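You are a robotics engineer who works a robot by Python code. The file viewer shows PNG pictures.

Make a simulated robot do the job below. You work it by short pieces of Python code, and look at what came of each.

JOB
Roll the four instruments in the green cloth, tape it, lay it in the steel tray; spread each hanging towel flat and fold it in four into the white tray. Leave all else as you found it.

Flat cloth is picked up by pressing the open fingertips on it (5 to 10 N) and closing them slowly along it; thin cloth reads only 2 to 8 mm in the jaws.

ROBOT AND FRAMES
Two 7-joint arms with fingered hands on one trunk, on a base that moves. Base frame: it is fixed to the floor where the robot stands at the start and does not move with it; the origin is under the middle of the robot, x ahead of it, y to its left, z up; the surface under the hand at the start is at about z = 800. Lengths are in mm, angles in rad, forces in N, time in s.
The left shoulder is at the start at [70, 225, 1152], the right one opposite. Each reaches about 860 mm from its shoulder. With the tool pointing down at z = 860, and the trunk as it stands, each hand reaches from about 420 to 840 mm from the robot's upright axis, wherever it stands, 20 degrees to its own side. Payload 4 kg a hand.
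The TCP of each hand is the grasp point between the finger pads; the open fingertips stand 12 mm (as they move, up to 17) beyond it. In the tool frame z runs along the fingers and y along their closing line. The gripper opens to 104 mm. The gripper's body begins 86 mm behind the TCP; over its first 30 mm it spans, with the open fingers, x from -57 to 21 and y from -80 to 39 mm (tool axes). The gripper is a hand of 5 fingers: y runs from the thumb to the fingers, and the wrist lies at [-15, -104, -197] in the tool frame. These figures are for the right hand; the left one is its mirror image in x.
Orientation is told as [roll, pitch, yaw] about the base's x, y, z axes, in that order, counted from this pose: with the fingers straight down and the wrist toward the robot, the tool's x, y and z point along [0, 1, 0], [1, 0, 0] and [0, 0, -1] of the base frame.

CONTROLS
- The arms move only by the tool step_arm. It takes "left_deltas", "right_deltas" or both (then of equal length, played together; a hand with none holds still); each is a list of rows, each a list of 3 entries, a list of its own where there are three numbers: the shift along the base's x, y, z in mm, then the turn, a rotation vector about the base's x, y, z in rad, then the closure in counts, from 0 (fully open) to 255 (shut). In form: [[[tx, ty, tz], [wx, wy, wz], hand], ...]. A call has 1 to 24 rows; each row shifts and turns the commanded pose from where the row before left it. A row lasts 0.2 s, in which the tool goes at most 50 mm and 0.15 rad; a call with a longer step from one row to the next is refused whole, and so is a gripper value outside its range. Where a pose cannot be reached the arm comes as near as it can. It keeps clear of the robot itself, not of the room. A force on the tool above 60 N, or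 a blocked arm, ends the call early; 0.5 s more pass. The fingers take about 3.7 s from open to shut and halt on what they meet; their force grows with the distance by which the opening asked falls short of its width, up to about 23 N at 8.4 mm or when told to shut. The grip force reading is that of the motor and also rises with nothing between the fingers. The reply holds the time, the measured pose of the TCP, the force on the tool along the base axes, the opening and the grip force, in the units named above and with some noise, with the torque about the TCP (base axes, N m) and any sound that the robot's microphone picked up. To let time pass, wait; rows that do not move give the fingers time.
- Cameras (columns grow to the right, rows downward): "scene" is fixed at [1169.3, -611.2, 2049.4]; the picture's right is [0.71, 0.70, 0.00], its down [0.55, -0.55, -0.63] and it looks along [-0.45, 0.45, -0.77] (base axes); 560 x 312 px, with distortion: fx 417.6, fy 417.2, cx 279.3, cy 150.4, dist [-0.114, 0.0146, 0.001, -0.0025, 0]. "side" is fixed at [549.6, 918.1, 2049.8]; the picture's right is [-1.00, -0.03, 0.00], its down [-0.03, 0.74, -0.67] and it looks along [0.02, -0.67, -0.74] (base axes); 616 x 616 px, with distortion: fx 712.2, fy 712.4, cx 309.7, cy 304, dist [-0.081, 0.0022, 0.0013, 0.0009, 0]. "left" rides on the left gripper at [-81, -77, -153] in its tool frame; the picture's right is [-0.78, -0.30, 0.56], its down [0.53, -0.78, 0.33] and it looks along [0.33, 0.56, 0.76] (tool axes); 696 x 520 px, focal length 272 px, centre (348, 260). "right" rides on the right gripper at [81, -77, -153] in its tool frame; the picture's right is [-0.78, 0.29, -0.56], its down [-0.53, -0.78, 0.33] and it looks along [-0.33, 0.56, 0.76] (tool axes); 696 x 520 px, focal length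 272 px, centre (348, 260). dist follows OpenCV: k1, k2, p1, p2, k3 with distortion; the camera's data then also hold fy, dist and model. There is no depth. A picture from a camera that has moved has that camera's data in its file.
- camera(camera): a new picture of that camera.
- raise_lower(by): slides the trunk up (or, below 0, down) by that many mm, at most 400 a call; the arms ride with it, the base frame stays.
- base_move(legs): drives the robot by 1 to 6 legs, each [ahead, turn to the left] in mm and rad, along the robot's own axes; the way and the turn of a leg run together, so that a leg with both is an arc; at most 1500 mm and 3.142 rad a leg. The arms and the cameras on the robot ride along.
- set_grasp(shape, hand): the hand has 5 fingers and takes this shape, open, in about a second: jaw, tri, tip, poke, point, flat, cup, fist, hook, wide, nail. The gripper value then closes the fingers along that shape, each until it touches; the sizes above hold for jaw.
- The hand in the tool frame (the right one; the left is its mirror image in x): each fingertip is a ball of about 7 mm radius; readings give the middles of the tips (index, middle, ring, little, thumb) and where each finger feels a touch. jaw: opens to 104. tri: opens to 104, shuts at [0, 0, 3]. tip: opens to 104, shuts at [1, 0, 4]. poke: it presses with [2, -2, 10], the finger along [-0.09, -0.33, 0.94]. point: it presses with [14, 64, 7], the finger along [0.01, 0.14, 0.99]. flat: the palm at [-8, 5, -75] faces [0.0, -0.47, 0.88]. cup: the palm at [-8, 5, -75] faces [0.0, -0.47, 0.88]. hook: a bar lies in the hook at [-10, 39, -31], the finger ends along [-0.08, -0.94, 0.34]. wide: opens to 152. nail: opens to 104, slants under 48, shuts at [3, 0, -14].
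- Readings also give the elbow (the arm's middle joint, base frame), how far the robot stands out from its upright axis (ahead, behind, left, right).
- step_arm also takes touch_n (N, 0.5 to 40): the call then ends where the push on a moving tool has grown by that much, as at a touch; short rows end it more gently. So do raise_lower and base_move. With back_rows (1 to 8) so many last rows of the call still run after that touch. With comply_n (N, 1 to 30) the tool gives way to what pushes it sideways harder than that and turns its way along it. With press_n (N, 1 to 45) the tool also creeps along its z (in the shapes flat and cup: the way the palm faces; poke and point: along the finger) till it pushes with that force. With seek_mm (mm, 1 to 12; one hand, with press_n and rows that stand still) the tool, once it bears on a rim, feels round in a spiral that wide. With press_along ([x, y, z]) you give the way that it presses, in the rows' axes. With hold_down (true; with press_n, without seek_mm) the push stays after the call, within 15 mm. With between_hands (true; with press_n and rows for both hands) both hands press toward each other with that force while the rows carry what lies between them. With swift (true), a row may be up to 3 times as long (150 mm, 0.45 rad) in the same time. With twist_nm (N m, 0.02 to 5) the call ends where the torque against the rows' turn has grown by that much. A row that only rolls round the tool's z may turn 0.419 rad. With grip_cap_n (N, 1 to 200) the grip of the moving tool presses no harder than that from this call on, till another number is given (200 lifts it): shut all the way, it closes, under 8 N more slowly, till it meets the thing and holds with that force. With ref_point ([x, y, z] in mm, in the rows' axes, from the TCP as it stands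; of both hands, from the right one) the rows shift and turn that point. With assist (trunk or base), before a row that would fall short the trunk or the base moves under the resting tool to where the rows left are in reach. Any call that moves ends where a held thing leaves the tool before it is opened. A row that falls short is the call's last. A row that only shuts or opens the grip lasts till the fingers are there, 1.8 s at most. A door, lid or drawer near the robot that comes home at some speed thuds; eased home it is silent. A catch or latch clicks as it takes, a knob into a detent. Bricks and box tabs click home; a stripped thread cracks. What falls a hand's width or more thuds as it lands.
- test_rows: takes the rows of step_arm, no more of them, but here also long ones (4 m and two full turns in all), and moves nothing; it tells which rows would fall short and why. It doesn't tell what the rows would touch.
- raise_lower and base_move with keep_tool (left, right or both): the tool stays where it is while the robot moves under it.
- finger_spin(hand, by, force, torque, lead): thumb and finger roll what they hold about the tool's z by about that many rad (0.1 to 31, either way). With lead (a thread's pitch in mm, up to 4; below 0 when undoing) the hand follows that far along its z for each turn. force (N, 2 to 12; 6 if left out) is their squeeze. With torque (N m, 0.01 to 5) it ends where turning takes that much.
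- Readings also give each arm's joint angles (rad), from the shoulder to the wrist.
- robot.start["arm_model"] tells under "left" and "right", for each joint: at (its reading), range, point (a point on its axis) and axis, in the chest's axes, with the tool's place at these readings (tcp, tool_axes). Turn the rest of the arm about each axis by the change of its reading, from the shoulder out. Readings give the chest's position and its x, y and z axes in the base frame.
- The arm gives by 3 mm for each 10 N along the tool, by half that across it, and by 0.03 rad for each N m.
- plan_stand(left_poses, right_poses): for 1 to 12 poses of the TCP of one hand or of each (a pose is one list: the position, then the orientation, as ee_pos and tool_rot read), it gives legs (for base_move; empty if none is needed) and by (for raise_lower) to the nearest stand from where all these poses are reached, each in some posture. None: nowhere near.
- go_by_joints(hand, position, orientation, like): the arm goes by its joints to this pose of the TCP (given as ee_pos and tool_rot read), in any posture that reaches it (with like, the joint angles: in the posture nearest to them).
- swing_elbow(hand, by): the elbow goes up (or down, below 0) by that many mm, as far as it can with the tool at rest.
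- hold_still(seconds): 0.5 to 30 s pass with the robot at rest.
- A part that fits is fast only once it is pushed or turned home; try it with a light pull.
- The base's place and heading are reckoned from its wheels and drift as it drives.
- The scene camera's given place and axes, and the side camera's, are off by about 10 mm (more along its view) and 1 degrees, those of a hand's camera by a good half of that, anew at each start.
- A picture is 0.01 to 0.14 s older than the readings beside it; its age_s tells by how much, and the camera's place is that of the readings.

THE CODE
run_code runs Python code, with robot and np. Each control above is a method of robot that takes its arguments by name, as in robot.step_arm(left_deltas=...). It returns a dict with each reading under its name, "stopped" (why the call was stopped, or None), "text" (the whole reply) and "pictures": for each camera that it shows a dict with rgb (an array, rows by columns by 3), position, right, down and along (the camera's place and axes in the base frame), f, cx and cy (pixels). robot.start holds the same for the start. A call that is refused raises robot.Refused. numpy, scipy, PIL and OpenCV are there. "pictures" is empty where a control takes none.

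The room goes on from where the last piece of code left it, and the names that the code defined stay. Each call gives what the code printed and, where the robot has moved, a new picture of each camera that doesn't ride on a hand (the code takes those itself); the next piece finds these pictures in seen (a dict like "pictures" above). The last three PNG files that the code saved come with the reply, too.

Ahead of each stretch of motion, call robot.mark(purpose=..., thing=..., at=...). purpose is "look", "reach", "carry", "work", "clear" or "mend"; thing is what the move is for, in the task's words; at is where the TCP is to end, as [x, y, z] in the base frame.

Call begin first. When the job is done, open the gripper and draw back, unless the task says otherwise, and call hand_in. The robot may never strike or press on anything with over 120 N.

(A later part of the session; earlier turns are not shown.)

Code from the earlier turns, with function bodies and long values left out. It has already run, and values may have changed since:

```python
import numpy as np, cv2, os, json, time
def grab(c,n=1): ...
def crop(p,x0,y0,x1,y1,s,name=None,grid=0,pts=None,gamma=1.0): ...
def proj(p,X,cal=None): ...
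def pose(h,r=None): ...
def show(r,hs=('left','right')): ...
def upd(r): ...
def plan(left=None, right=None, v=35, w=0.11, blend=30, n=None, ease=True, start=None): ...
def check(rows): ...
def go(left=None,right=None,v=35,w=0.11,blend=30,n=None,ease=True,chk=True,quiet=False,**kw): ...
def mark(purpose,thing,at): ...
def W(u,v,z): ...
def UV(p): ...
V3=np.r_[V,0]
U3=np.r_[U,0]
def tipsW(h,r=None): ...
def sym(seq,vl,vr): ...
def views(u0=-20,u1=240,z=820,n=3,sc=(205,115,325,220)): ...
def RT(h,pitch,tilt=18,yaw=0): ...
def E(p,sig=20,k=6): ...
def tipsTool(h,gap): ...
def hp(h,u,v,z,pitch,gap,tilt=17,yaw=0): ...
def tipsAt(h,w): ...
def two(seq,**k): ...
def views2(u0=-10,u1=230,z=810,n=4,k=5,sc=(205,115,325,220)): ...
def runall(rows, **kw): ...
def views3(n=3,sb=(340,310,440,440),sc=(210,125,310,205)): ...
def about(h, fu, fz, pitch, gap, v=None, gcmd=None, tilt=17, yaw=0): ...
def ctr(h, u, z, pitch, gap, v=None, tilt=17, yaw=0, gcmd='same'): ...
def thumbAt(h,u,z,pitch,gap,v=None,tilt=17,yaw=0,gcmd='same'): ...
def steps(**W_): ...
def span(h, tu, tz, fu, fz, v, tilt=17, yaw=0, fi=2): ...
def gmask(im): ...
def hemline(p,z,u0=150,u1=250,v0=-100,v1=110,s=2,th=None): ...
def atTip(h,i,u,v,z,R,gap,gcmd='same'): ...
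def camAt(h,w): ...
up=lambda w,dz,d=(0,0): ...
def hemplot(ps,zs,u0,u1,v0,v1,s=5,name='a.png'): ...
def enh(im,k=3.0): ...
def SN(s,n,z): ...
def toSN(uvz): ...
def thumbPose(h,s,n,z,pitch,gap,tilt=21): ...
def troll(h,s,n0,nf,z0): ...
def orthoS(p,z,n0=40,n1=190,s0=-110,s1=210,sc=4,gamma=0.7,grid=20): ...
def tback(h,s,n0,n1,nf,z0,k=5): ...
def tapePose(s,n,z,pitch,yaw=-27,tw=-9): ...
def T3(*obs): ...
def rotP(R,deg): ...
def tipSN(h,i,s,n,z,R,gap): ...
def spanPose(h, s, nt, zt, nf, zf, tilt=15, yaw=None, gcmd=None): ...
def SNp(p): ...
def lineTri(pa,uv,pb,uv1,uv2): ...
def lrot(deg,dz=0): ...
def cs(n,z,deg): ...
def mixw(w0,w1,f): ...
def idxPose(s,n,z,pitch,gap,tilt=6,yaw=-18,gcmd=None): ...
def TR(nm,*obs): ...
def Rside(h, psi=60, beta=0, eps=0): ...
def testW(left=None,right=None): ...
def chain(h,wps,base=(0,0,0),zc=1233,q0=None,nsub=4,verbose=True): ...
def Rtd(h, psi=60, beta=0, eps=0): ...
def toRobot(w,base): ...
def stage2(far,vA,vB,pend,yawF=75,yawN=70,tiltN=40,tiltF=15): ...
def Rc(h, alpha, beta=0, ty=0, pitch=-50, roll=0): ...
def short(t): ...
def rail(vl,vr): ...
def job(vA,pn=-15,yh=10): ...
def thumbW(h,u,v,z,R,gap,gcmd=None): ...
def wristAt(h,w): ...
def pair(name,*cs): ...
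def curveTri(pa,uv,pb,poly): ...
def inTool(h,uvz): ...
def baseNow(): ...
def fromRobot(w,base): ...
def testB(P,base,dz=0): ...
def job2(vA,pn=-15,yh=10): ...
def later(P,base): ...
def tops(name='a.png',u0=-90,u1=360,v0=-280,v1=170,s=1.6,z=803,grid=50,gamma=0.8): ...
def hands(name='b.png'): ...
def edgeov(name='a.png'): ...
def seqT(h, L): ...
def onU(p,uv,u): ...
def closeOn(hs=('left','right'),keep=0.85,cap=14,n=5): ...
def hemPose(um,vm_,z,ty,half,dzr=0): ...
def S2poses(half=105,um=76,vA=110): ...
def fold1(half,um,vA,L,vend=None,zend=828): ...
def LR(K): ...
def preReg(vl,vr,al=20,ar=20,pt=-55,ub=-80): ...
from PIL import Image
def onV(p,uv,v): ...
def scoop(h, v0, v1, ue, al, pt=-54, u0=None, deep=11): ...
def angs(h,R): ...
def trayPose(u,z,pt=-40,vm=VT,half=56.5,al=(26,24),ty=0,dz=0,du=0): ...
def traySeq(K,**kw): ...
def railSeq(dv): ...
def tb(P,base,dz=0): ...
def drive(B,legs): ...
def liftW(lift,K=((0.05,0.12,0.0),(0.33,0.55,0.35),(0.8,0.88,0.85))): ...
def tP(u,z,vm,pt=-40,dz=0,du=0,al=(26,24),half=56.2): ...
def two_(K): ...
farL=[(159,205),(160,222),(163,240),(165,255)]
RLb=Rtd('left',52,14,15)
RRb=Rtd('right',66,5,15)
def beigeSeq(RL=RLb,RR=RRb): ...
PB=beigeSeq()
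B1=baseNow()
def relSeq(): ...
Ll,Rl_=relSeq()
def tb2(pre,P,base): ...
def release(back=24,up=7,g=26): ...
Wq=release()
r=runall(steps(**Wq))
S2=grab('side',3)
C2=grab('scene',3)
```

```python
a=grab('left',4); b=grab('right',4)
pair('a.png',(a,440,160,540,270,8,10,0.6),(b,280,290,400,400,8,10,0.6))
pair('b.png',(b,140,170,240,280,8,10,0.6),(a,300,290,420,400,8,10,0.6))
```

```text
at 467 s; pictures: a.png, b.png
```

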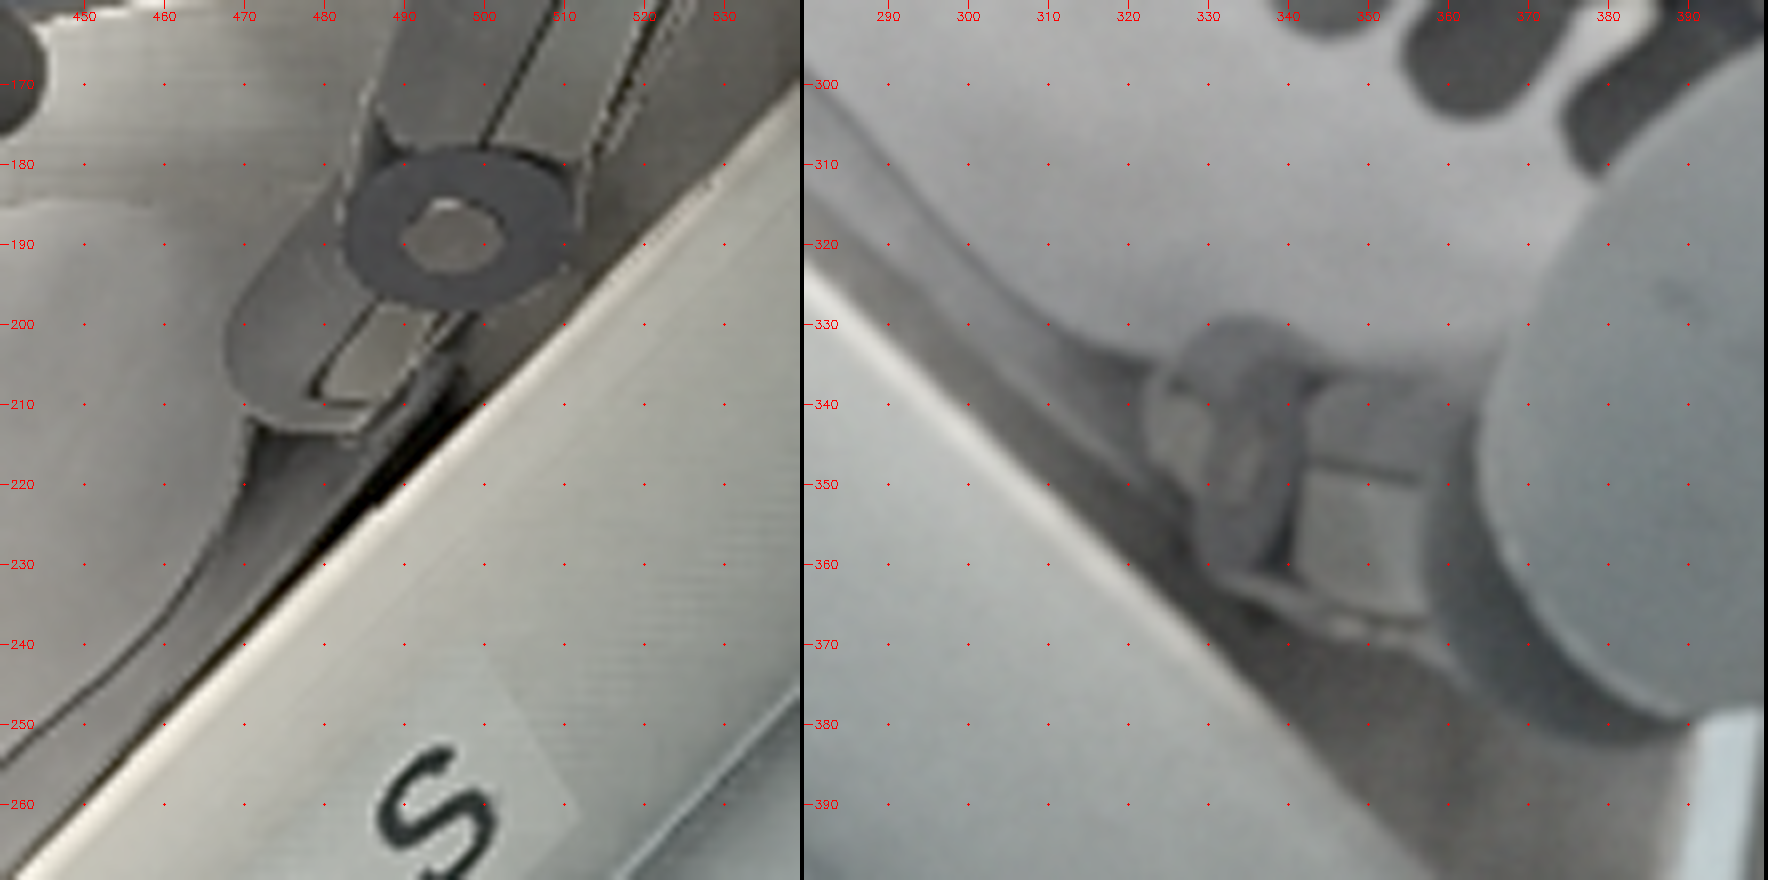

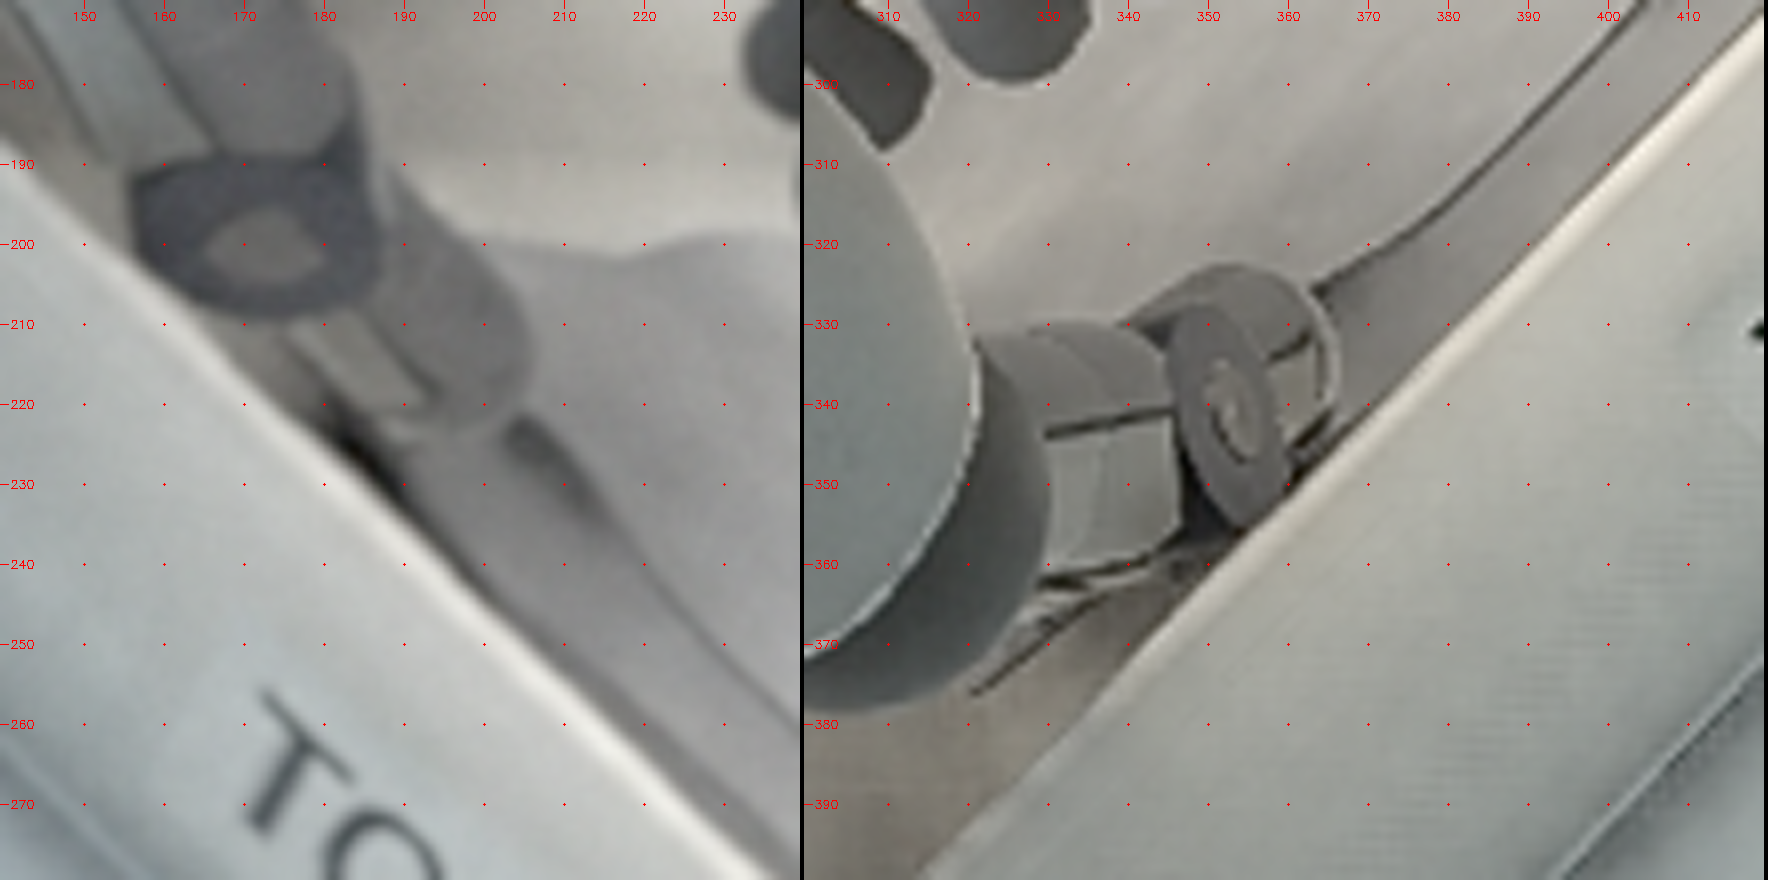

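```python
legsB=[(135,22)]; B1=baseNow(); B2=drive(B1,legsB); print(B2)
pre={h:fromRobot(toRobot(PB[h][0],B2),B1) for h in PB}
for h in pre: print(h,UV(pre[h][0]).round(0),camAt(h,pre[h]).round(0),wristAt(h,pre[h]).round(0))
def upTo(pre):
    out={}
    for h in pre:
        p,R=pose(h)
        w1=(p+np.array([0,0,55.])-U3*8,R,30)
        m=mixw(w1,pre[h],0.45); w2=(np.r_[m[0][:2],p[2]+165],m[1],44)
        out[h]=[w1,w2,pre[h]]
    return out
Wq=upTo(pre)
rows,ps=plan(Wq['left'],Wq['right'],v=32,w=0.13,blend=30); print(len(rows['left']),short(check(rows)))
def audit(ps,k=2):
    for i in range(0,len(ps['left']),k):
        l,r_=ps['left'][i],ps['right'][i]
        print(i,'L',UV(l[0]).round(0),'cam',camAt('left',l).round(0),'R',UV(r_[0]).round(0),'cam',camAt('right',r_).round(0),'camsep %.0f'%np.linalg.norm(camAt('left',l)-camAt('right',r_)))
audit(ps)
for f in np.linspace(0,1,6):
    B=drive(B1,[(135*f,22*f)]); o={h:fromRobot(toRobot(PB[h][0],B2),B) for h in PB}
    print([ (tipsAt(h,o[h])[4].round(0).tolist(),camAt(h,o[h]).round(0).tolist()) for h in o])
```

```text
(np.float64(211.0), np.float64(-145.1), np.float64(-9.8))
left [ 280. -332. 1061.] [ 236. -176.  963.] [ 264. -110. 1046.]
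right [ 174. -572. 1062.] [  25. -627.  959.] [ -20. -680. 1043.]
17 OK
0 L [ 244. -289.  841.] cam [  77. -298.  929.] R [ 249. -403.  841.] cam [  82. -388.  929.] camsep 90
2 L [ 239. -290.  890.] cam [  71. -298.  978.] R [ 242. -406.  889.] cam [  75. -390.  978.] camsep 92
4 L [ 242. -295.  927.] cam [  62. -281.  984.] R [ 233. -425.  928.] cam [  55. -407.  989.] camsep 127
6 L [ 248. -301.  962.] cam [  64. -260.  982.] R [ 223. -449.  963.] cam [  37. -433.  993.] camsep 176
8 L [ 255. -308.  997.] cam [  79. -238.  982.] R [ 213. -474.  996.] cam [  24. -465.  996.] camsep 234
10 L [ 261. -314. 1016.] cam [ 105. -217.  971.] R [ 204. -497. 1017.] cam [  17. -499.  987.] camsep 296
12 L [ 267. -319. 1031.] cam [ 139. -198.  960.] R [ 194. -521. 1032.] cam [  15. -537.  974.] camsep 361
14 L [ 273. -325. 1045.] cam [ 182. -184.  957.] R [ 185. -545. 1046.] cam [  17. -579.  964.] camsep 428
16 L [ 279. -331. 1058.] cam [ 226. -177.  961.] R [ 176. -567. 1059.] cam [  23. -618.  960.] camsep 486
[([305.0, -320.0, 1050.0], [236.0, -176.0, 963.0]), ([178.0, -601.0, 1054.0], [24.0, -627.0, 959.0])]
[([345.0, -289.0, 1050.0], [265.0, -151.0, 963.0]), ([240.0, -579.0, 1054.0], [89.0, -617.0, 959.0])]
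[([382.0, -256.0, 1050.0], [292.0, -124.0, 963.0]), ([299.0, -553.0, 1054.0], [152.0, -602.0, 959.0])]
[([417.0, -220.0, 1050.0], [317.0, -95.0, 963.0]), ([357.0, -522.0, 1054.0], [214.0, -583.0, 959.0])]
[([449.0, -181.0, 1050.0], [339.0, -65.0, 963.0]), ([413.0, -487.0, 1054.0], [275.0, -559.0, 959.0])]
[([478.0, -140.0, 1050.0], [360.0, -32.0, 963.0]), ([465.0, -448.0, 1054.0], [333.0, -530.0, 959.0])]
at 467 s; pictures: scene, side
```

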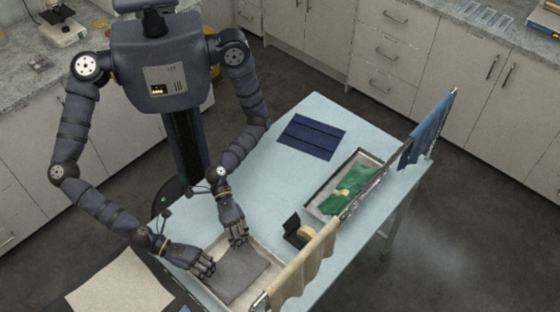

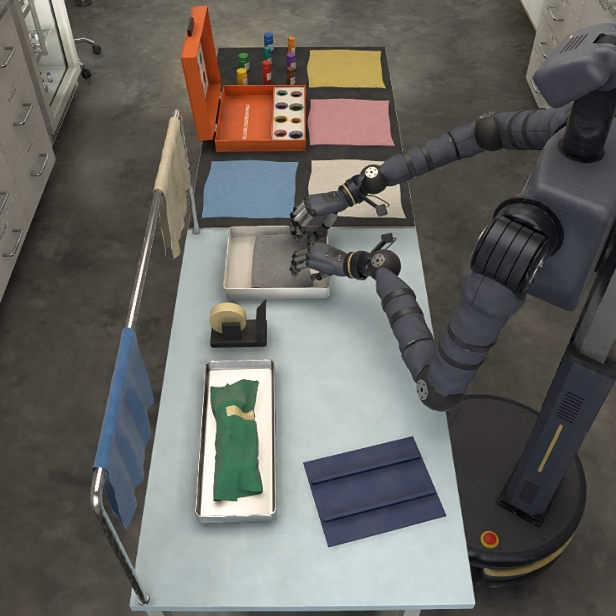

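```python
mark('reach','beige towel',PB['right'][0][0])
r=runall(rows); show(r); print(r['left_joint angles'],r['right_joint angles'],UV(np.array(r['left_elbow'])),UV(np.array(r['right_elbow'])))
a=grab('left',3); b=grab('right',3); hands('b.png'); aB3,bB3=a,b
S2=grab('side',3); C2=grab('scene',3)
pair('a.png',(S2,200,190,360,320,5,20,0.8),(C2,160,190,320,312,5,20,0.8))
```

```text
t 470.6 stopped: None
  left [ 651.1 -325.4 1061.3] rpy [  87.4  -20.4 -144.3] F [-1.   4.6  3.4] gap 43.6 gf 0.1
  right [ 557.4 -570.4 1062.6] rpy [-91.4 -15.8  94.4] F [ 1.7 -4.1  4.9] gap 42.4 gf 0.0
   left joints allow a turn about the tool's z of [4.189, -1.571]
   right joints allow a turn about the tool's z of [2.443, -2.443]
[0.351, 0.581, -0.394, 1.773, 2.142, -0.557, -2.585] [0.611, 0.578, -0.422, 1.3, -0.731, 1.052, 0.269] [107.  149.9 978. ] [-297.9 -541.2 1015. ]
at 471 s; pictures: scene, side, b.png, a.png
```

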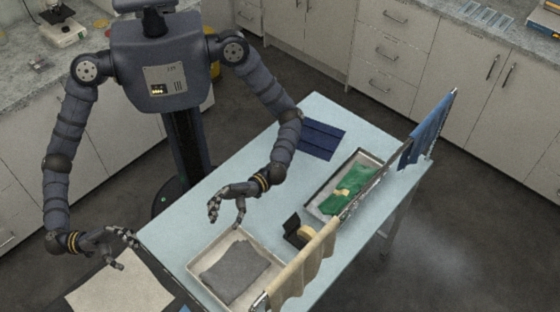

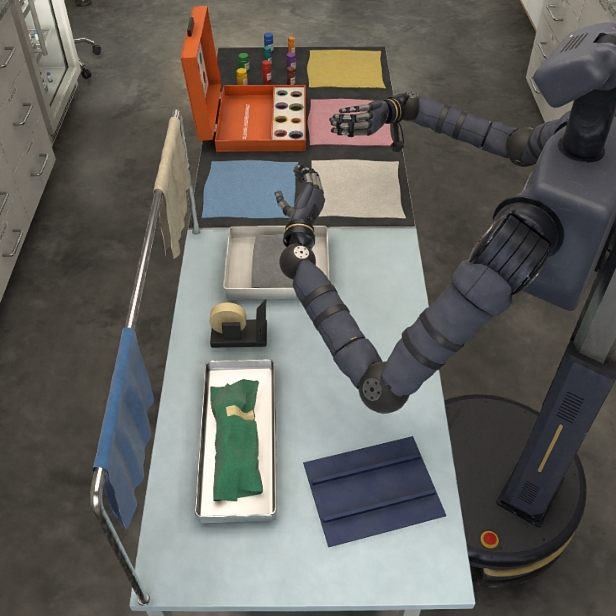

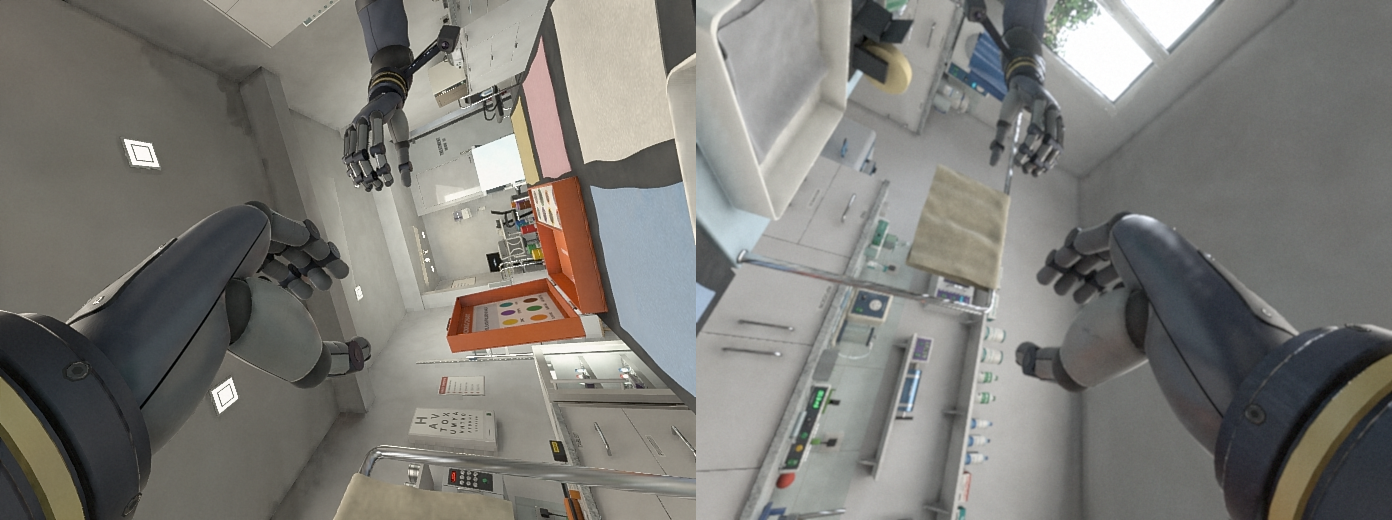

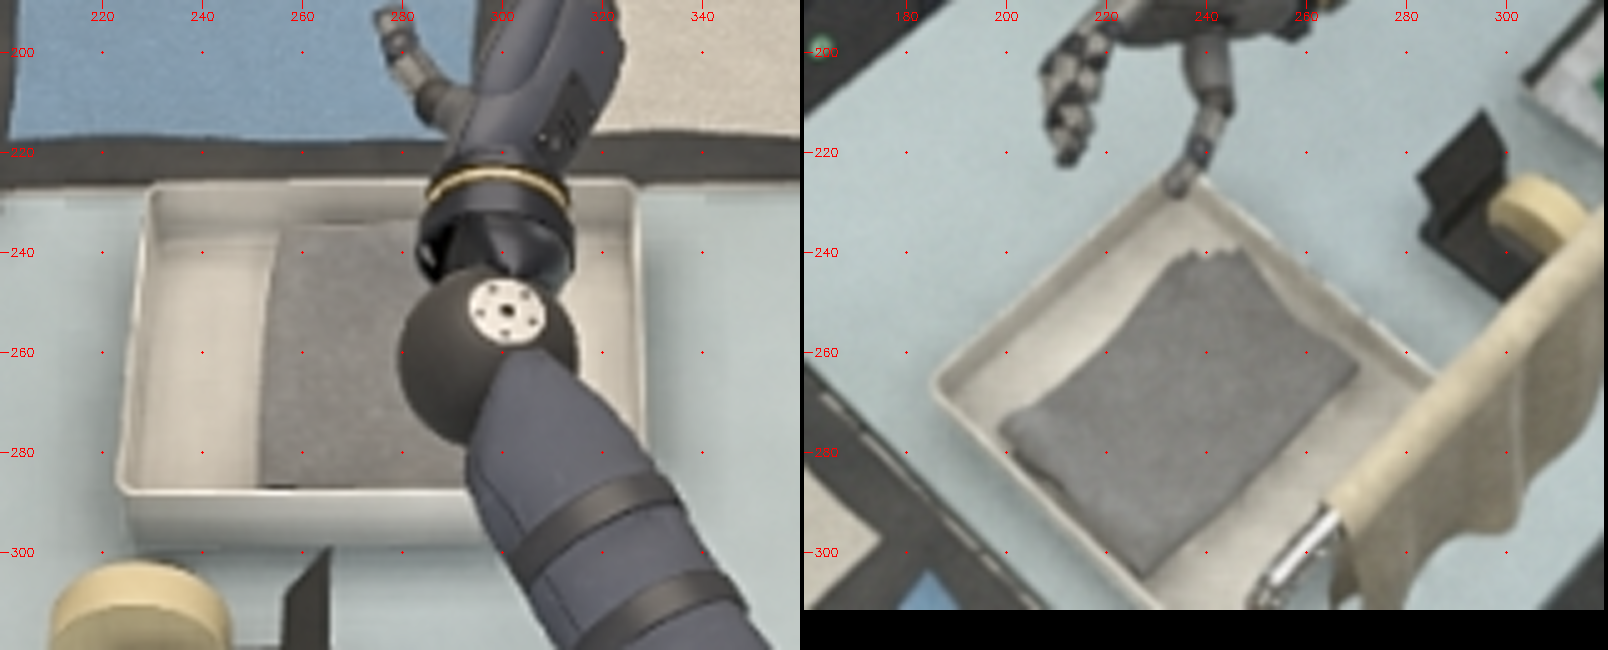

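```python
r=upd(robot.base_move(legs=[[s,float(np.radians(t))] for s,t in legsB])); show(r); print(baseNow(),tipsW('left').round(0),tipsW('right').round(0))
a=grab('left',4); b=grab('right',4); hands('b.png'); aB4,bB4=a,b
S2=grab('side',4); C2=grab('scene',4)
pair('a.png',(S2,130,90,330,320,4,20,0.8),(C2,180,150,380,312,4.5,20,0.8))
```

```text
t 472.7 stopped: None
  left [ 820.1 -136.7 1061.4] rpy [  87.3  -20.4 -121.5] F [-2.7  2.1  1.8] gap 43.6 gf 0.1
  right [ 829.3 -398.6 1063.2] rpy [-91.6 -15.8 117.7] F [ 2.5 -3.1  3.7] gap 42.4 gf 0.0
(210.8, -145.1, np.float64(-9.00926283491834)) [[ 446. -178. 1066.]
 [ 450. -174. 1081.]
 [ 451. -167. 1098.]
 [ 443. -159. 1112.]
 [ 477. -131. 1051.]] [[ 446. -386. 1065.]
 [ 448. -390. 1082.]
 [ 445. -396. 1098.]
 [ 435. -404. 1113.]
 [ 469. -439. 1055.]]
at 473 s; pictures: scene, side, b.png, a.png
```

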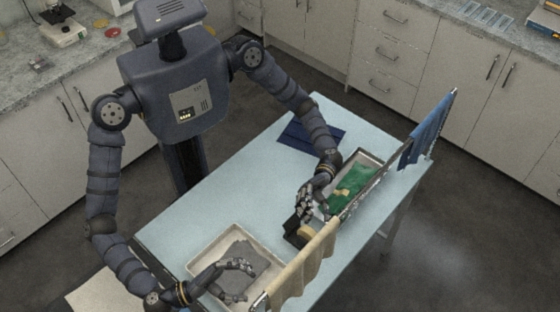

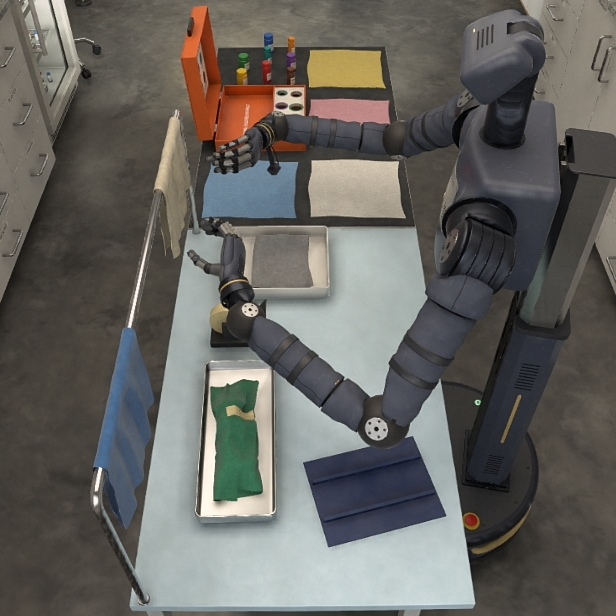

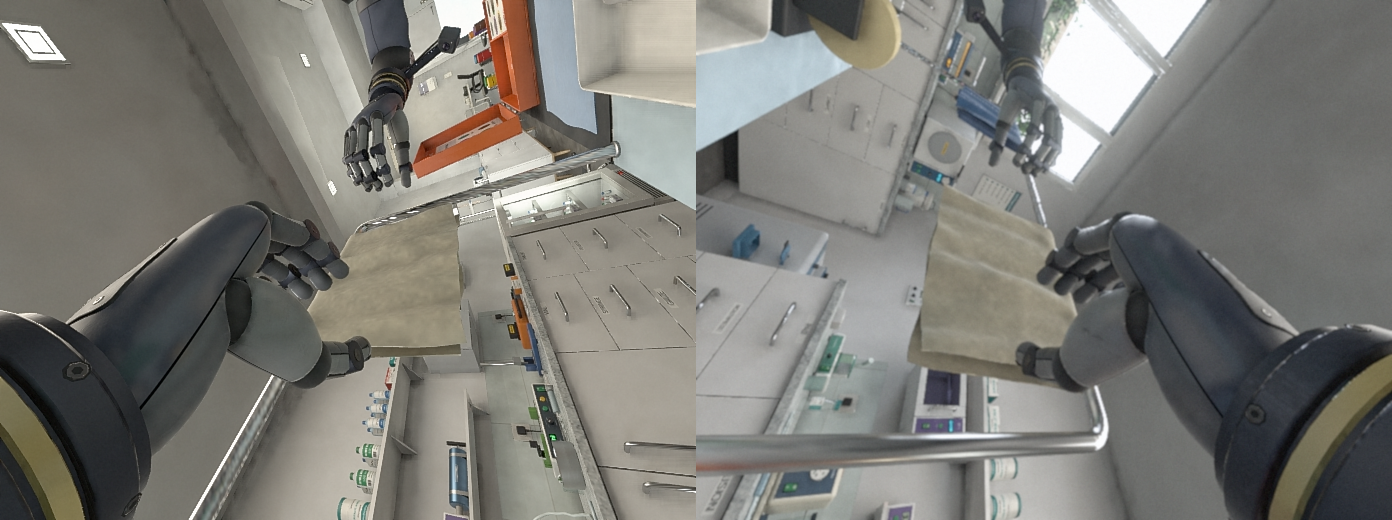

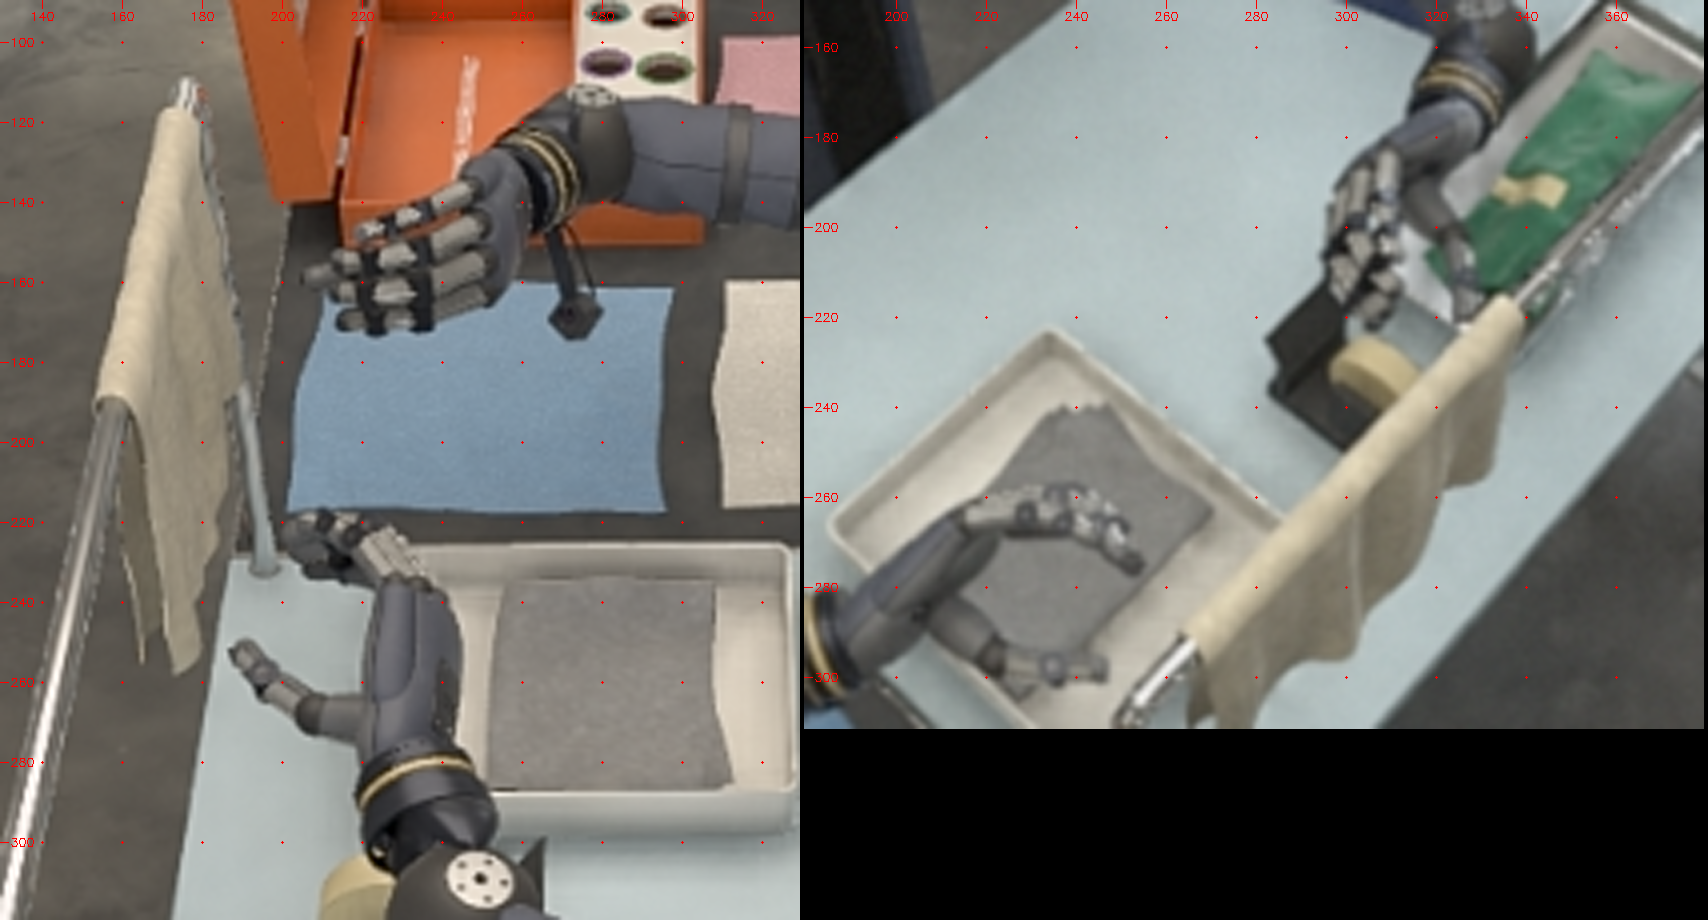

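```python
pair('a.png',(a,340,180,490,380,5,10,0.8),(b,190,170,390,400,4.5,10,0.8))
def tipov(name,boxS,boxC,s=5):
    pts=[W(*t) for h in ('left','right') for t in tipsW(h)]
    i1=crop(S2,*boxS,s,None,0,pts=proj(S2,np.array(pts)),gamma=0.8); i2=crop(C2,*boxC,s,None,0,pts=proj(C2,np.array(pts)),gamma=0.8)
    H=max(len(i1),len(i2)); Image.fromarray(np.hstack([np.pad(i,((0,H-len(i)),(0,4),(0,0))) for i in (i1,i2)])).save(name)
tipov('b.png',(160,130,260,280),(220,180,350,312),6)
```

```text
at 473 s; pictures: a.png, b.png
```

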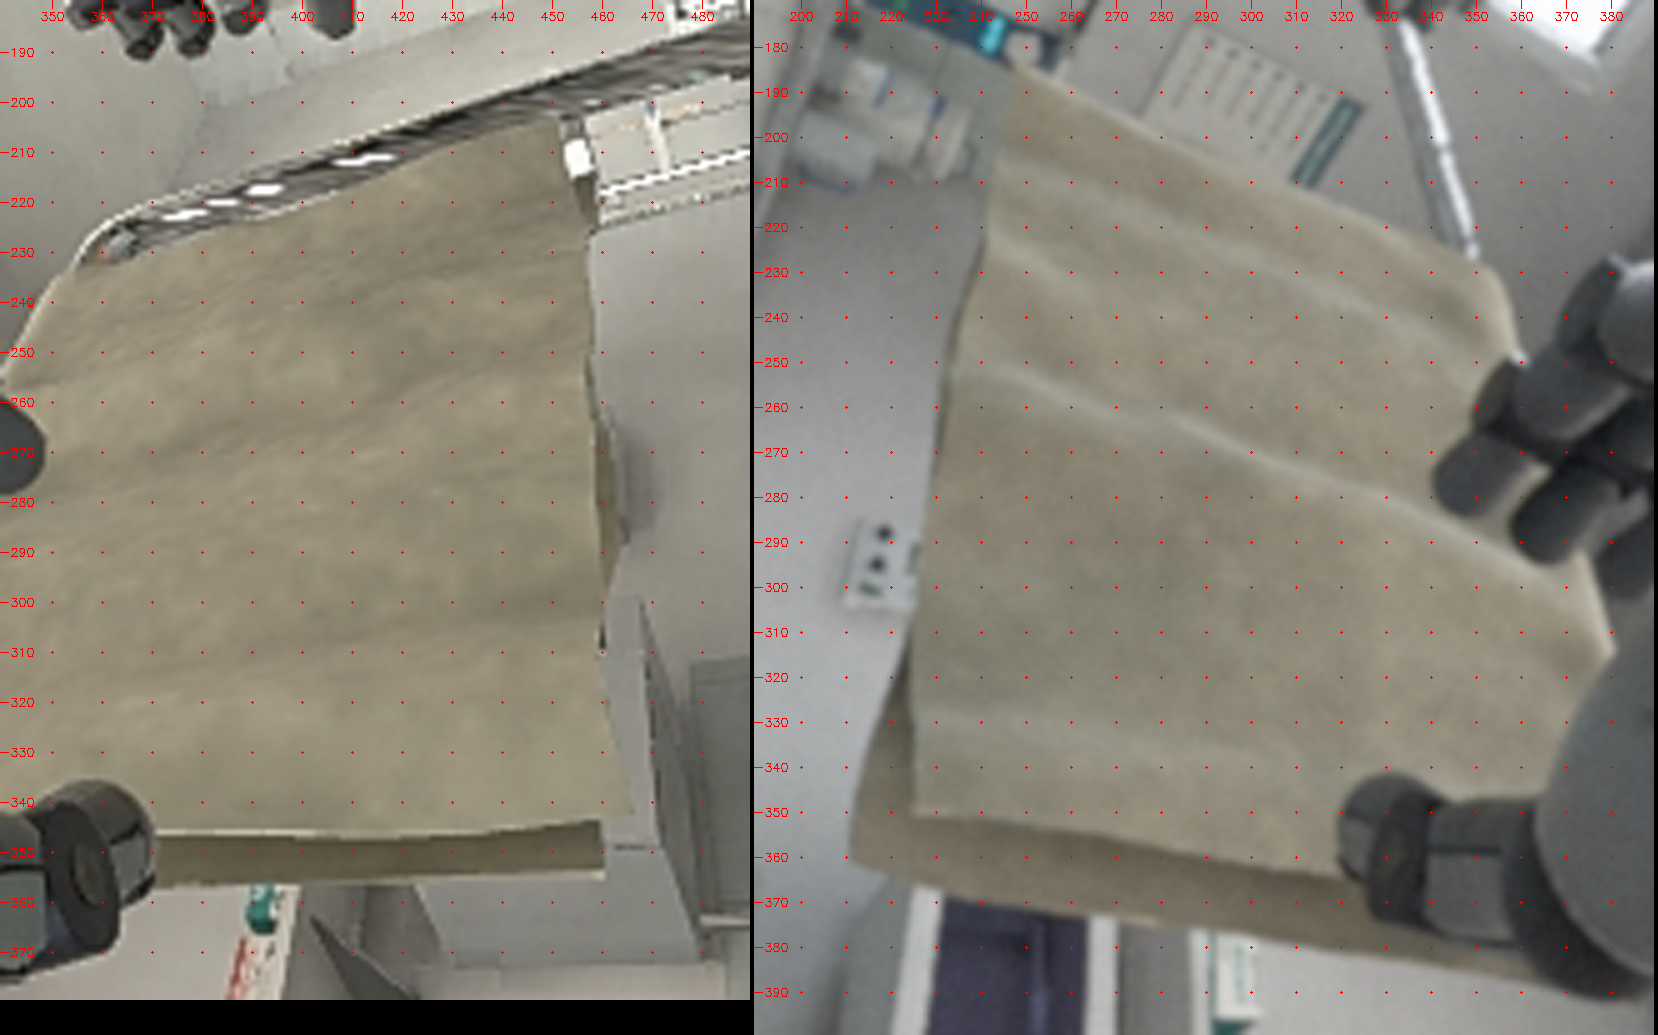

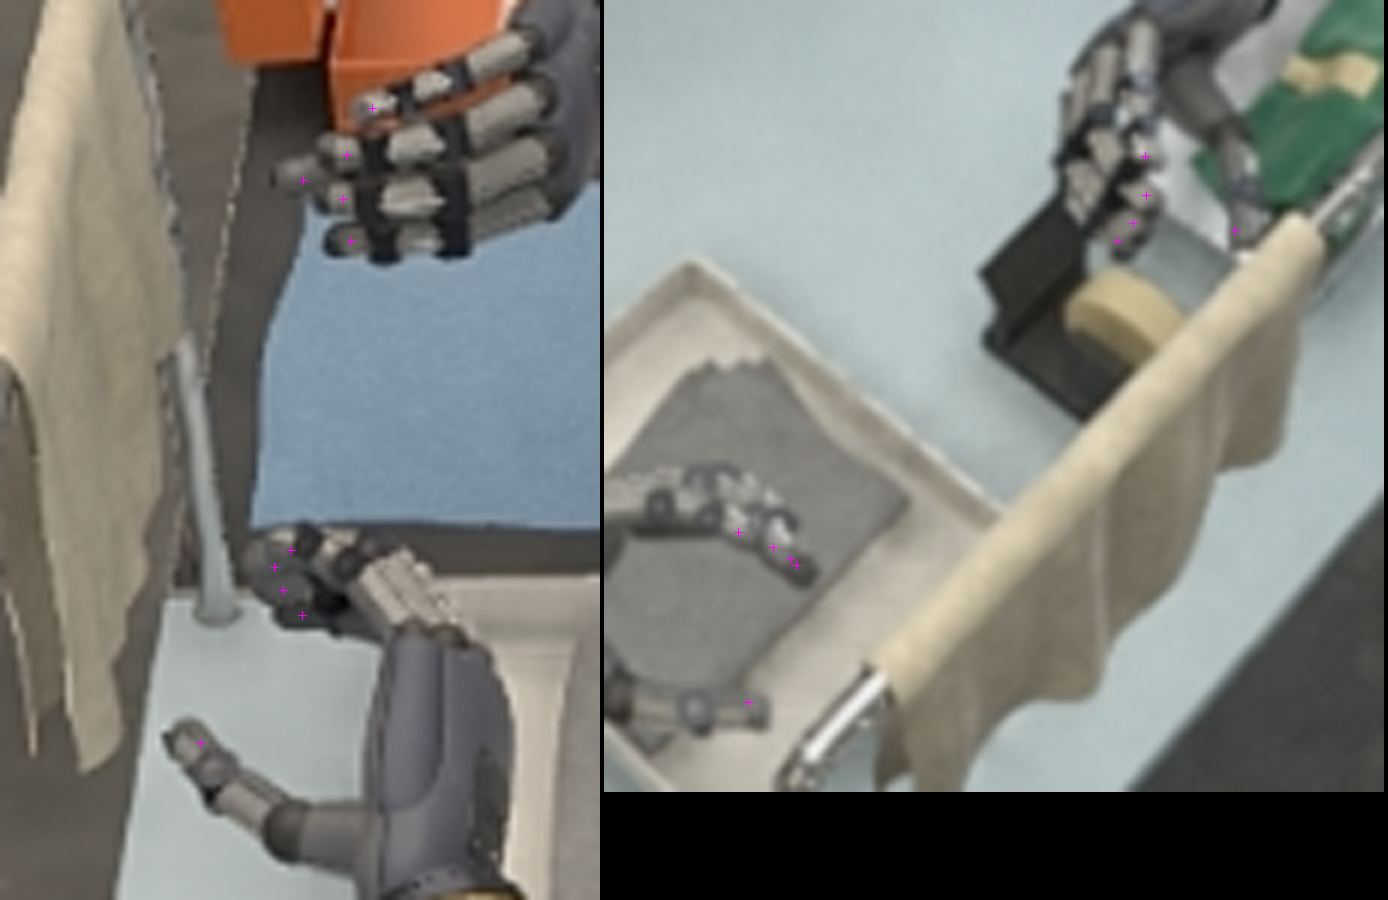

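```python
nL=TR('near L',(a,(466,342.5)),(b,(247,183)))
nR=TR('near R',(a,(451,202.5)),(b,(225,350.5)))
fR=TR('far R',(a,(458.5,225)),(b,(211,361)))
edgeL_b=[(247,183),(262,190),(285,200),(310,210),(335,221),(352,229)]
for uv in [(440,345.5),(420,347),(395,346.5),(372,346)]: print('near L edge',curveTri(a,uv,b,edgeL_b))
edgeR_a=[(451,202.5),(440,204),(425,210),(410,217),(395,223),(375,228),(355,233)]
for uv in [(245,352.5),(265,355),(290,361),(315,365)]: print('near R edge',curveTri(b,uv,a,edgeR_a))
off=np.array([4.5,-1.5,0])
def shifted(p):
    q=dict(p); q['position']=np.array(p['position'])-(off[0]*U3+off[1]*V3); return q
for uv in [(460,355),(430,355),(400,356),(375,357)]:
    print('far L',curveTri(a,uv,S2,farL+[(165.5,260)]),[onU(a,uv,u) for u in (538,544,550)])
for uv in [(211,361),(230,367),(260,372),(300,378)]:
    print('far R',[onU(b,uv,u) for u in (525,532,539,546)])
print('post',[onU(b,uv,536) for uv in [(100,452),(250,448),(380,441)]])
```

```text
near L [ 522.  -167.4  993.3] [-2.1  0.1 -3.8 -0.7]
near R [ 514.4 -416.8 1002. ] [-2.2  0.1 -1.  -0.2]
far R [ 548.  -407.8 1000.6] [-2.4  0.2 -1.3 -0.2]
near L edge (array([ 521.7, -165.9, 1010.1]), 0.1)
near L edge (array([ 521.7, -165.7, 1025.3]), 0.2)
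near L edge (array([ 520.9, -167.1, 1045.7]), 0.1)
near L edge (array([ 519.4, -168.1, 1066. ]), 0.1)
near R edge (array([ 512.8, -417.1, 1016.2]), 0.1)
near R edge (array([ 514.1, -416.2, 1031.7]), 0.1)
near R edge (array([ 517.3, -416.4, 1053.8]), 0.1)
near R edge (array([ 519.8, -415.5, 1078.3]), 0.1)
far L (array([ 547.6, -177.7, 1002. ]), 0.0) [array([ 538. , -169.8,  999.9]), array([ 544. , -174.7, 1001.2]), array([ 550. , -179.6, 1002.5])]
far L (array([ 546.6, -178.3, 1025.8]), 0.1) [array([ 538. , -171.2, 1022.8]), array([ 544. , -176.1, 1024.9]), array([ 550. , -181.1, 1027. ])]
far L (array([ 544.9, -177.4, 1051.8]), 0.1) [array([ 538. , -171.7, 1048.4]), array([ 544. , -176.7, 1051.3]), array([ 550. , -181.6, 1054.3])]
far L (array([ 544.2, -177.1, 1075.9]), 0.1) [array([ 538., -172., 1072.]), array([ 544. , -176.9, 1075.7]), array([ 550. , -181.9, 1079.5])]
far R [array([ 525. , -420. ,  997.1]), array([ 532. , -416.3,  998.4]), array([ 539. , -412.6,  999.8]), array([ 546. , -408.9, 1001.2])]
far R [array([ 525. , -422.8, 1010.4]), array([ 532. , -419.2, 1012.3]), array([ 539. , -415.6, 1014.1]), array([ 546., -412., 1016.])]
far R [array([ 525. , -424.1, 1032.7]), array([ 532. , -420.6, 1035.3]), array([ 539., -417., 1038.]), array([ 546. , -413.4, 1040.6])]
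far R [array([ 525. , -425.5, 1066.2]), array([ 532. , -422. , 1070.1]), array([ 539. , -418.5, 1073.9]), array([ 546. , -415. , 1077.8])]
post [array([ 536. , -469.6,  954.9]), array([ 536. , -470.1, 1033.1]), array([ 536. , -468.1, 1147. ])]
at 473 s; pictures: none, as the robot has not moved
```

```python
L1=[thumbW('left',510,-138,1046,RLb,44),thumbW('left',526,-157,1042,RLb,44)]
R1=[thumbW('right',503,-440,1050,RRb,44),thumbW('right',521,-429,1046,RRb,44)]
r=go(L1,R1,v=16,blend=15); print(tipsW('left').round(0),tipsW('right').round(0))
a=grab('left',4); b=grab('right',4); S2=grab('side',4); C2=grab('scene',4)
pair('a.png',(a,300,230,500,420,4.5,10,0.8),(b,190,230,400,420,4.5,10,0.8))
tipov('b.png',(145,200,215,280),(235,260,300,312),11)
```

```text
t 474.2 stopped: None
  left [ 869.5 -159.7 1052.8] rpy [  87.8  -20.6 -122.5] F [-2.   0.8  3.8] gap 43.6 gf 0.1
  right [ 881.3 -384.7 1054. ] rpy [-91.7 -15.9 117. ] F [ 2.8 -4.1  2.1] gap 42.4 gf 0.1
   left joints allow a turn about the tool's z of [4.363, -1.571]
   right joints allow a turn about the tool's z of [2.443, -2.443]
[[ 493. -204. 1057.]
 [ 498. -199. 1073.]
 [ 498. -192. 1089.]
 [ 491. -184. 1103.]
 [ 526. -157. 1043.]] [[ 499. -375. 1056.]
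 [ 501. -379. 1073.]
 [ 498. -384. 1089.]
 [ 488. -393. 1104.]
 [ 522. -428. 1046.]]
at 474 s; pictures: scene, side, a.png, b.png
```

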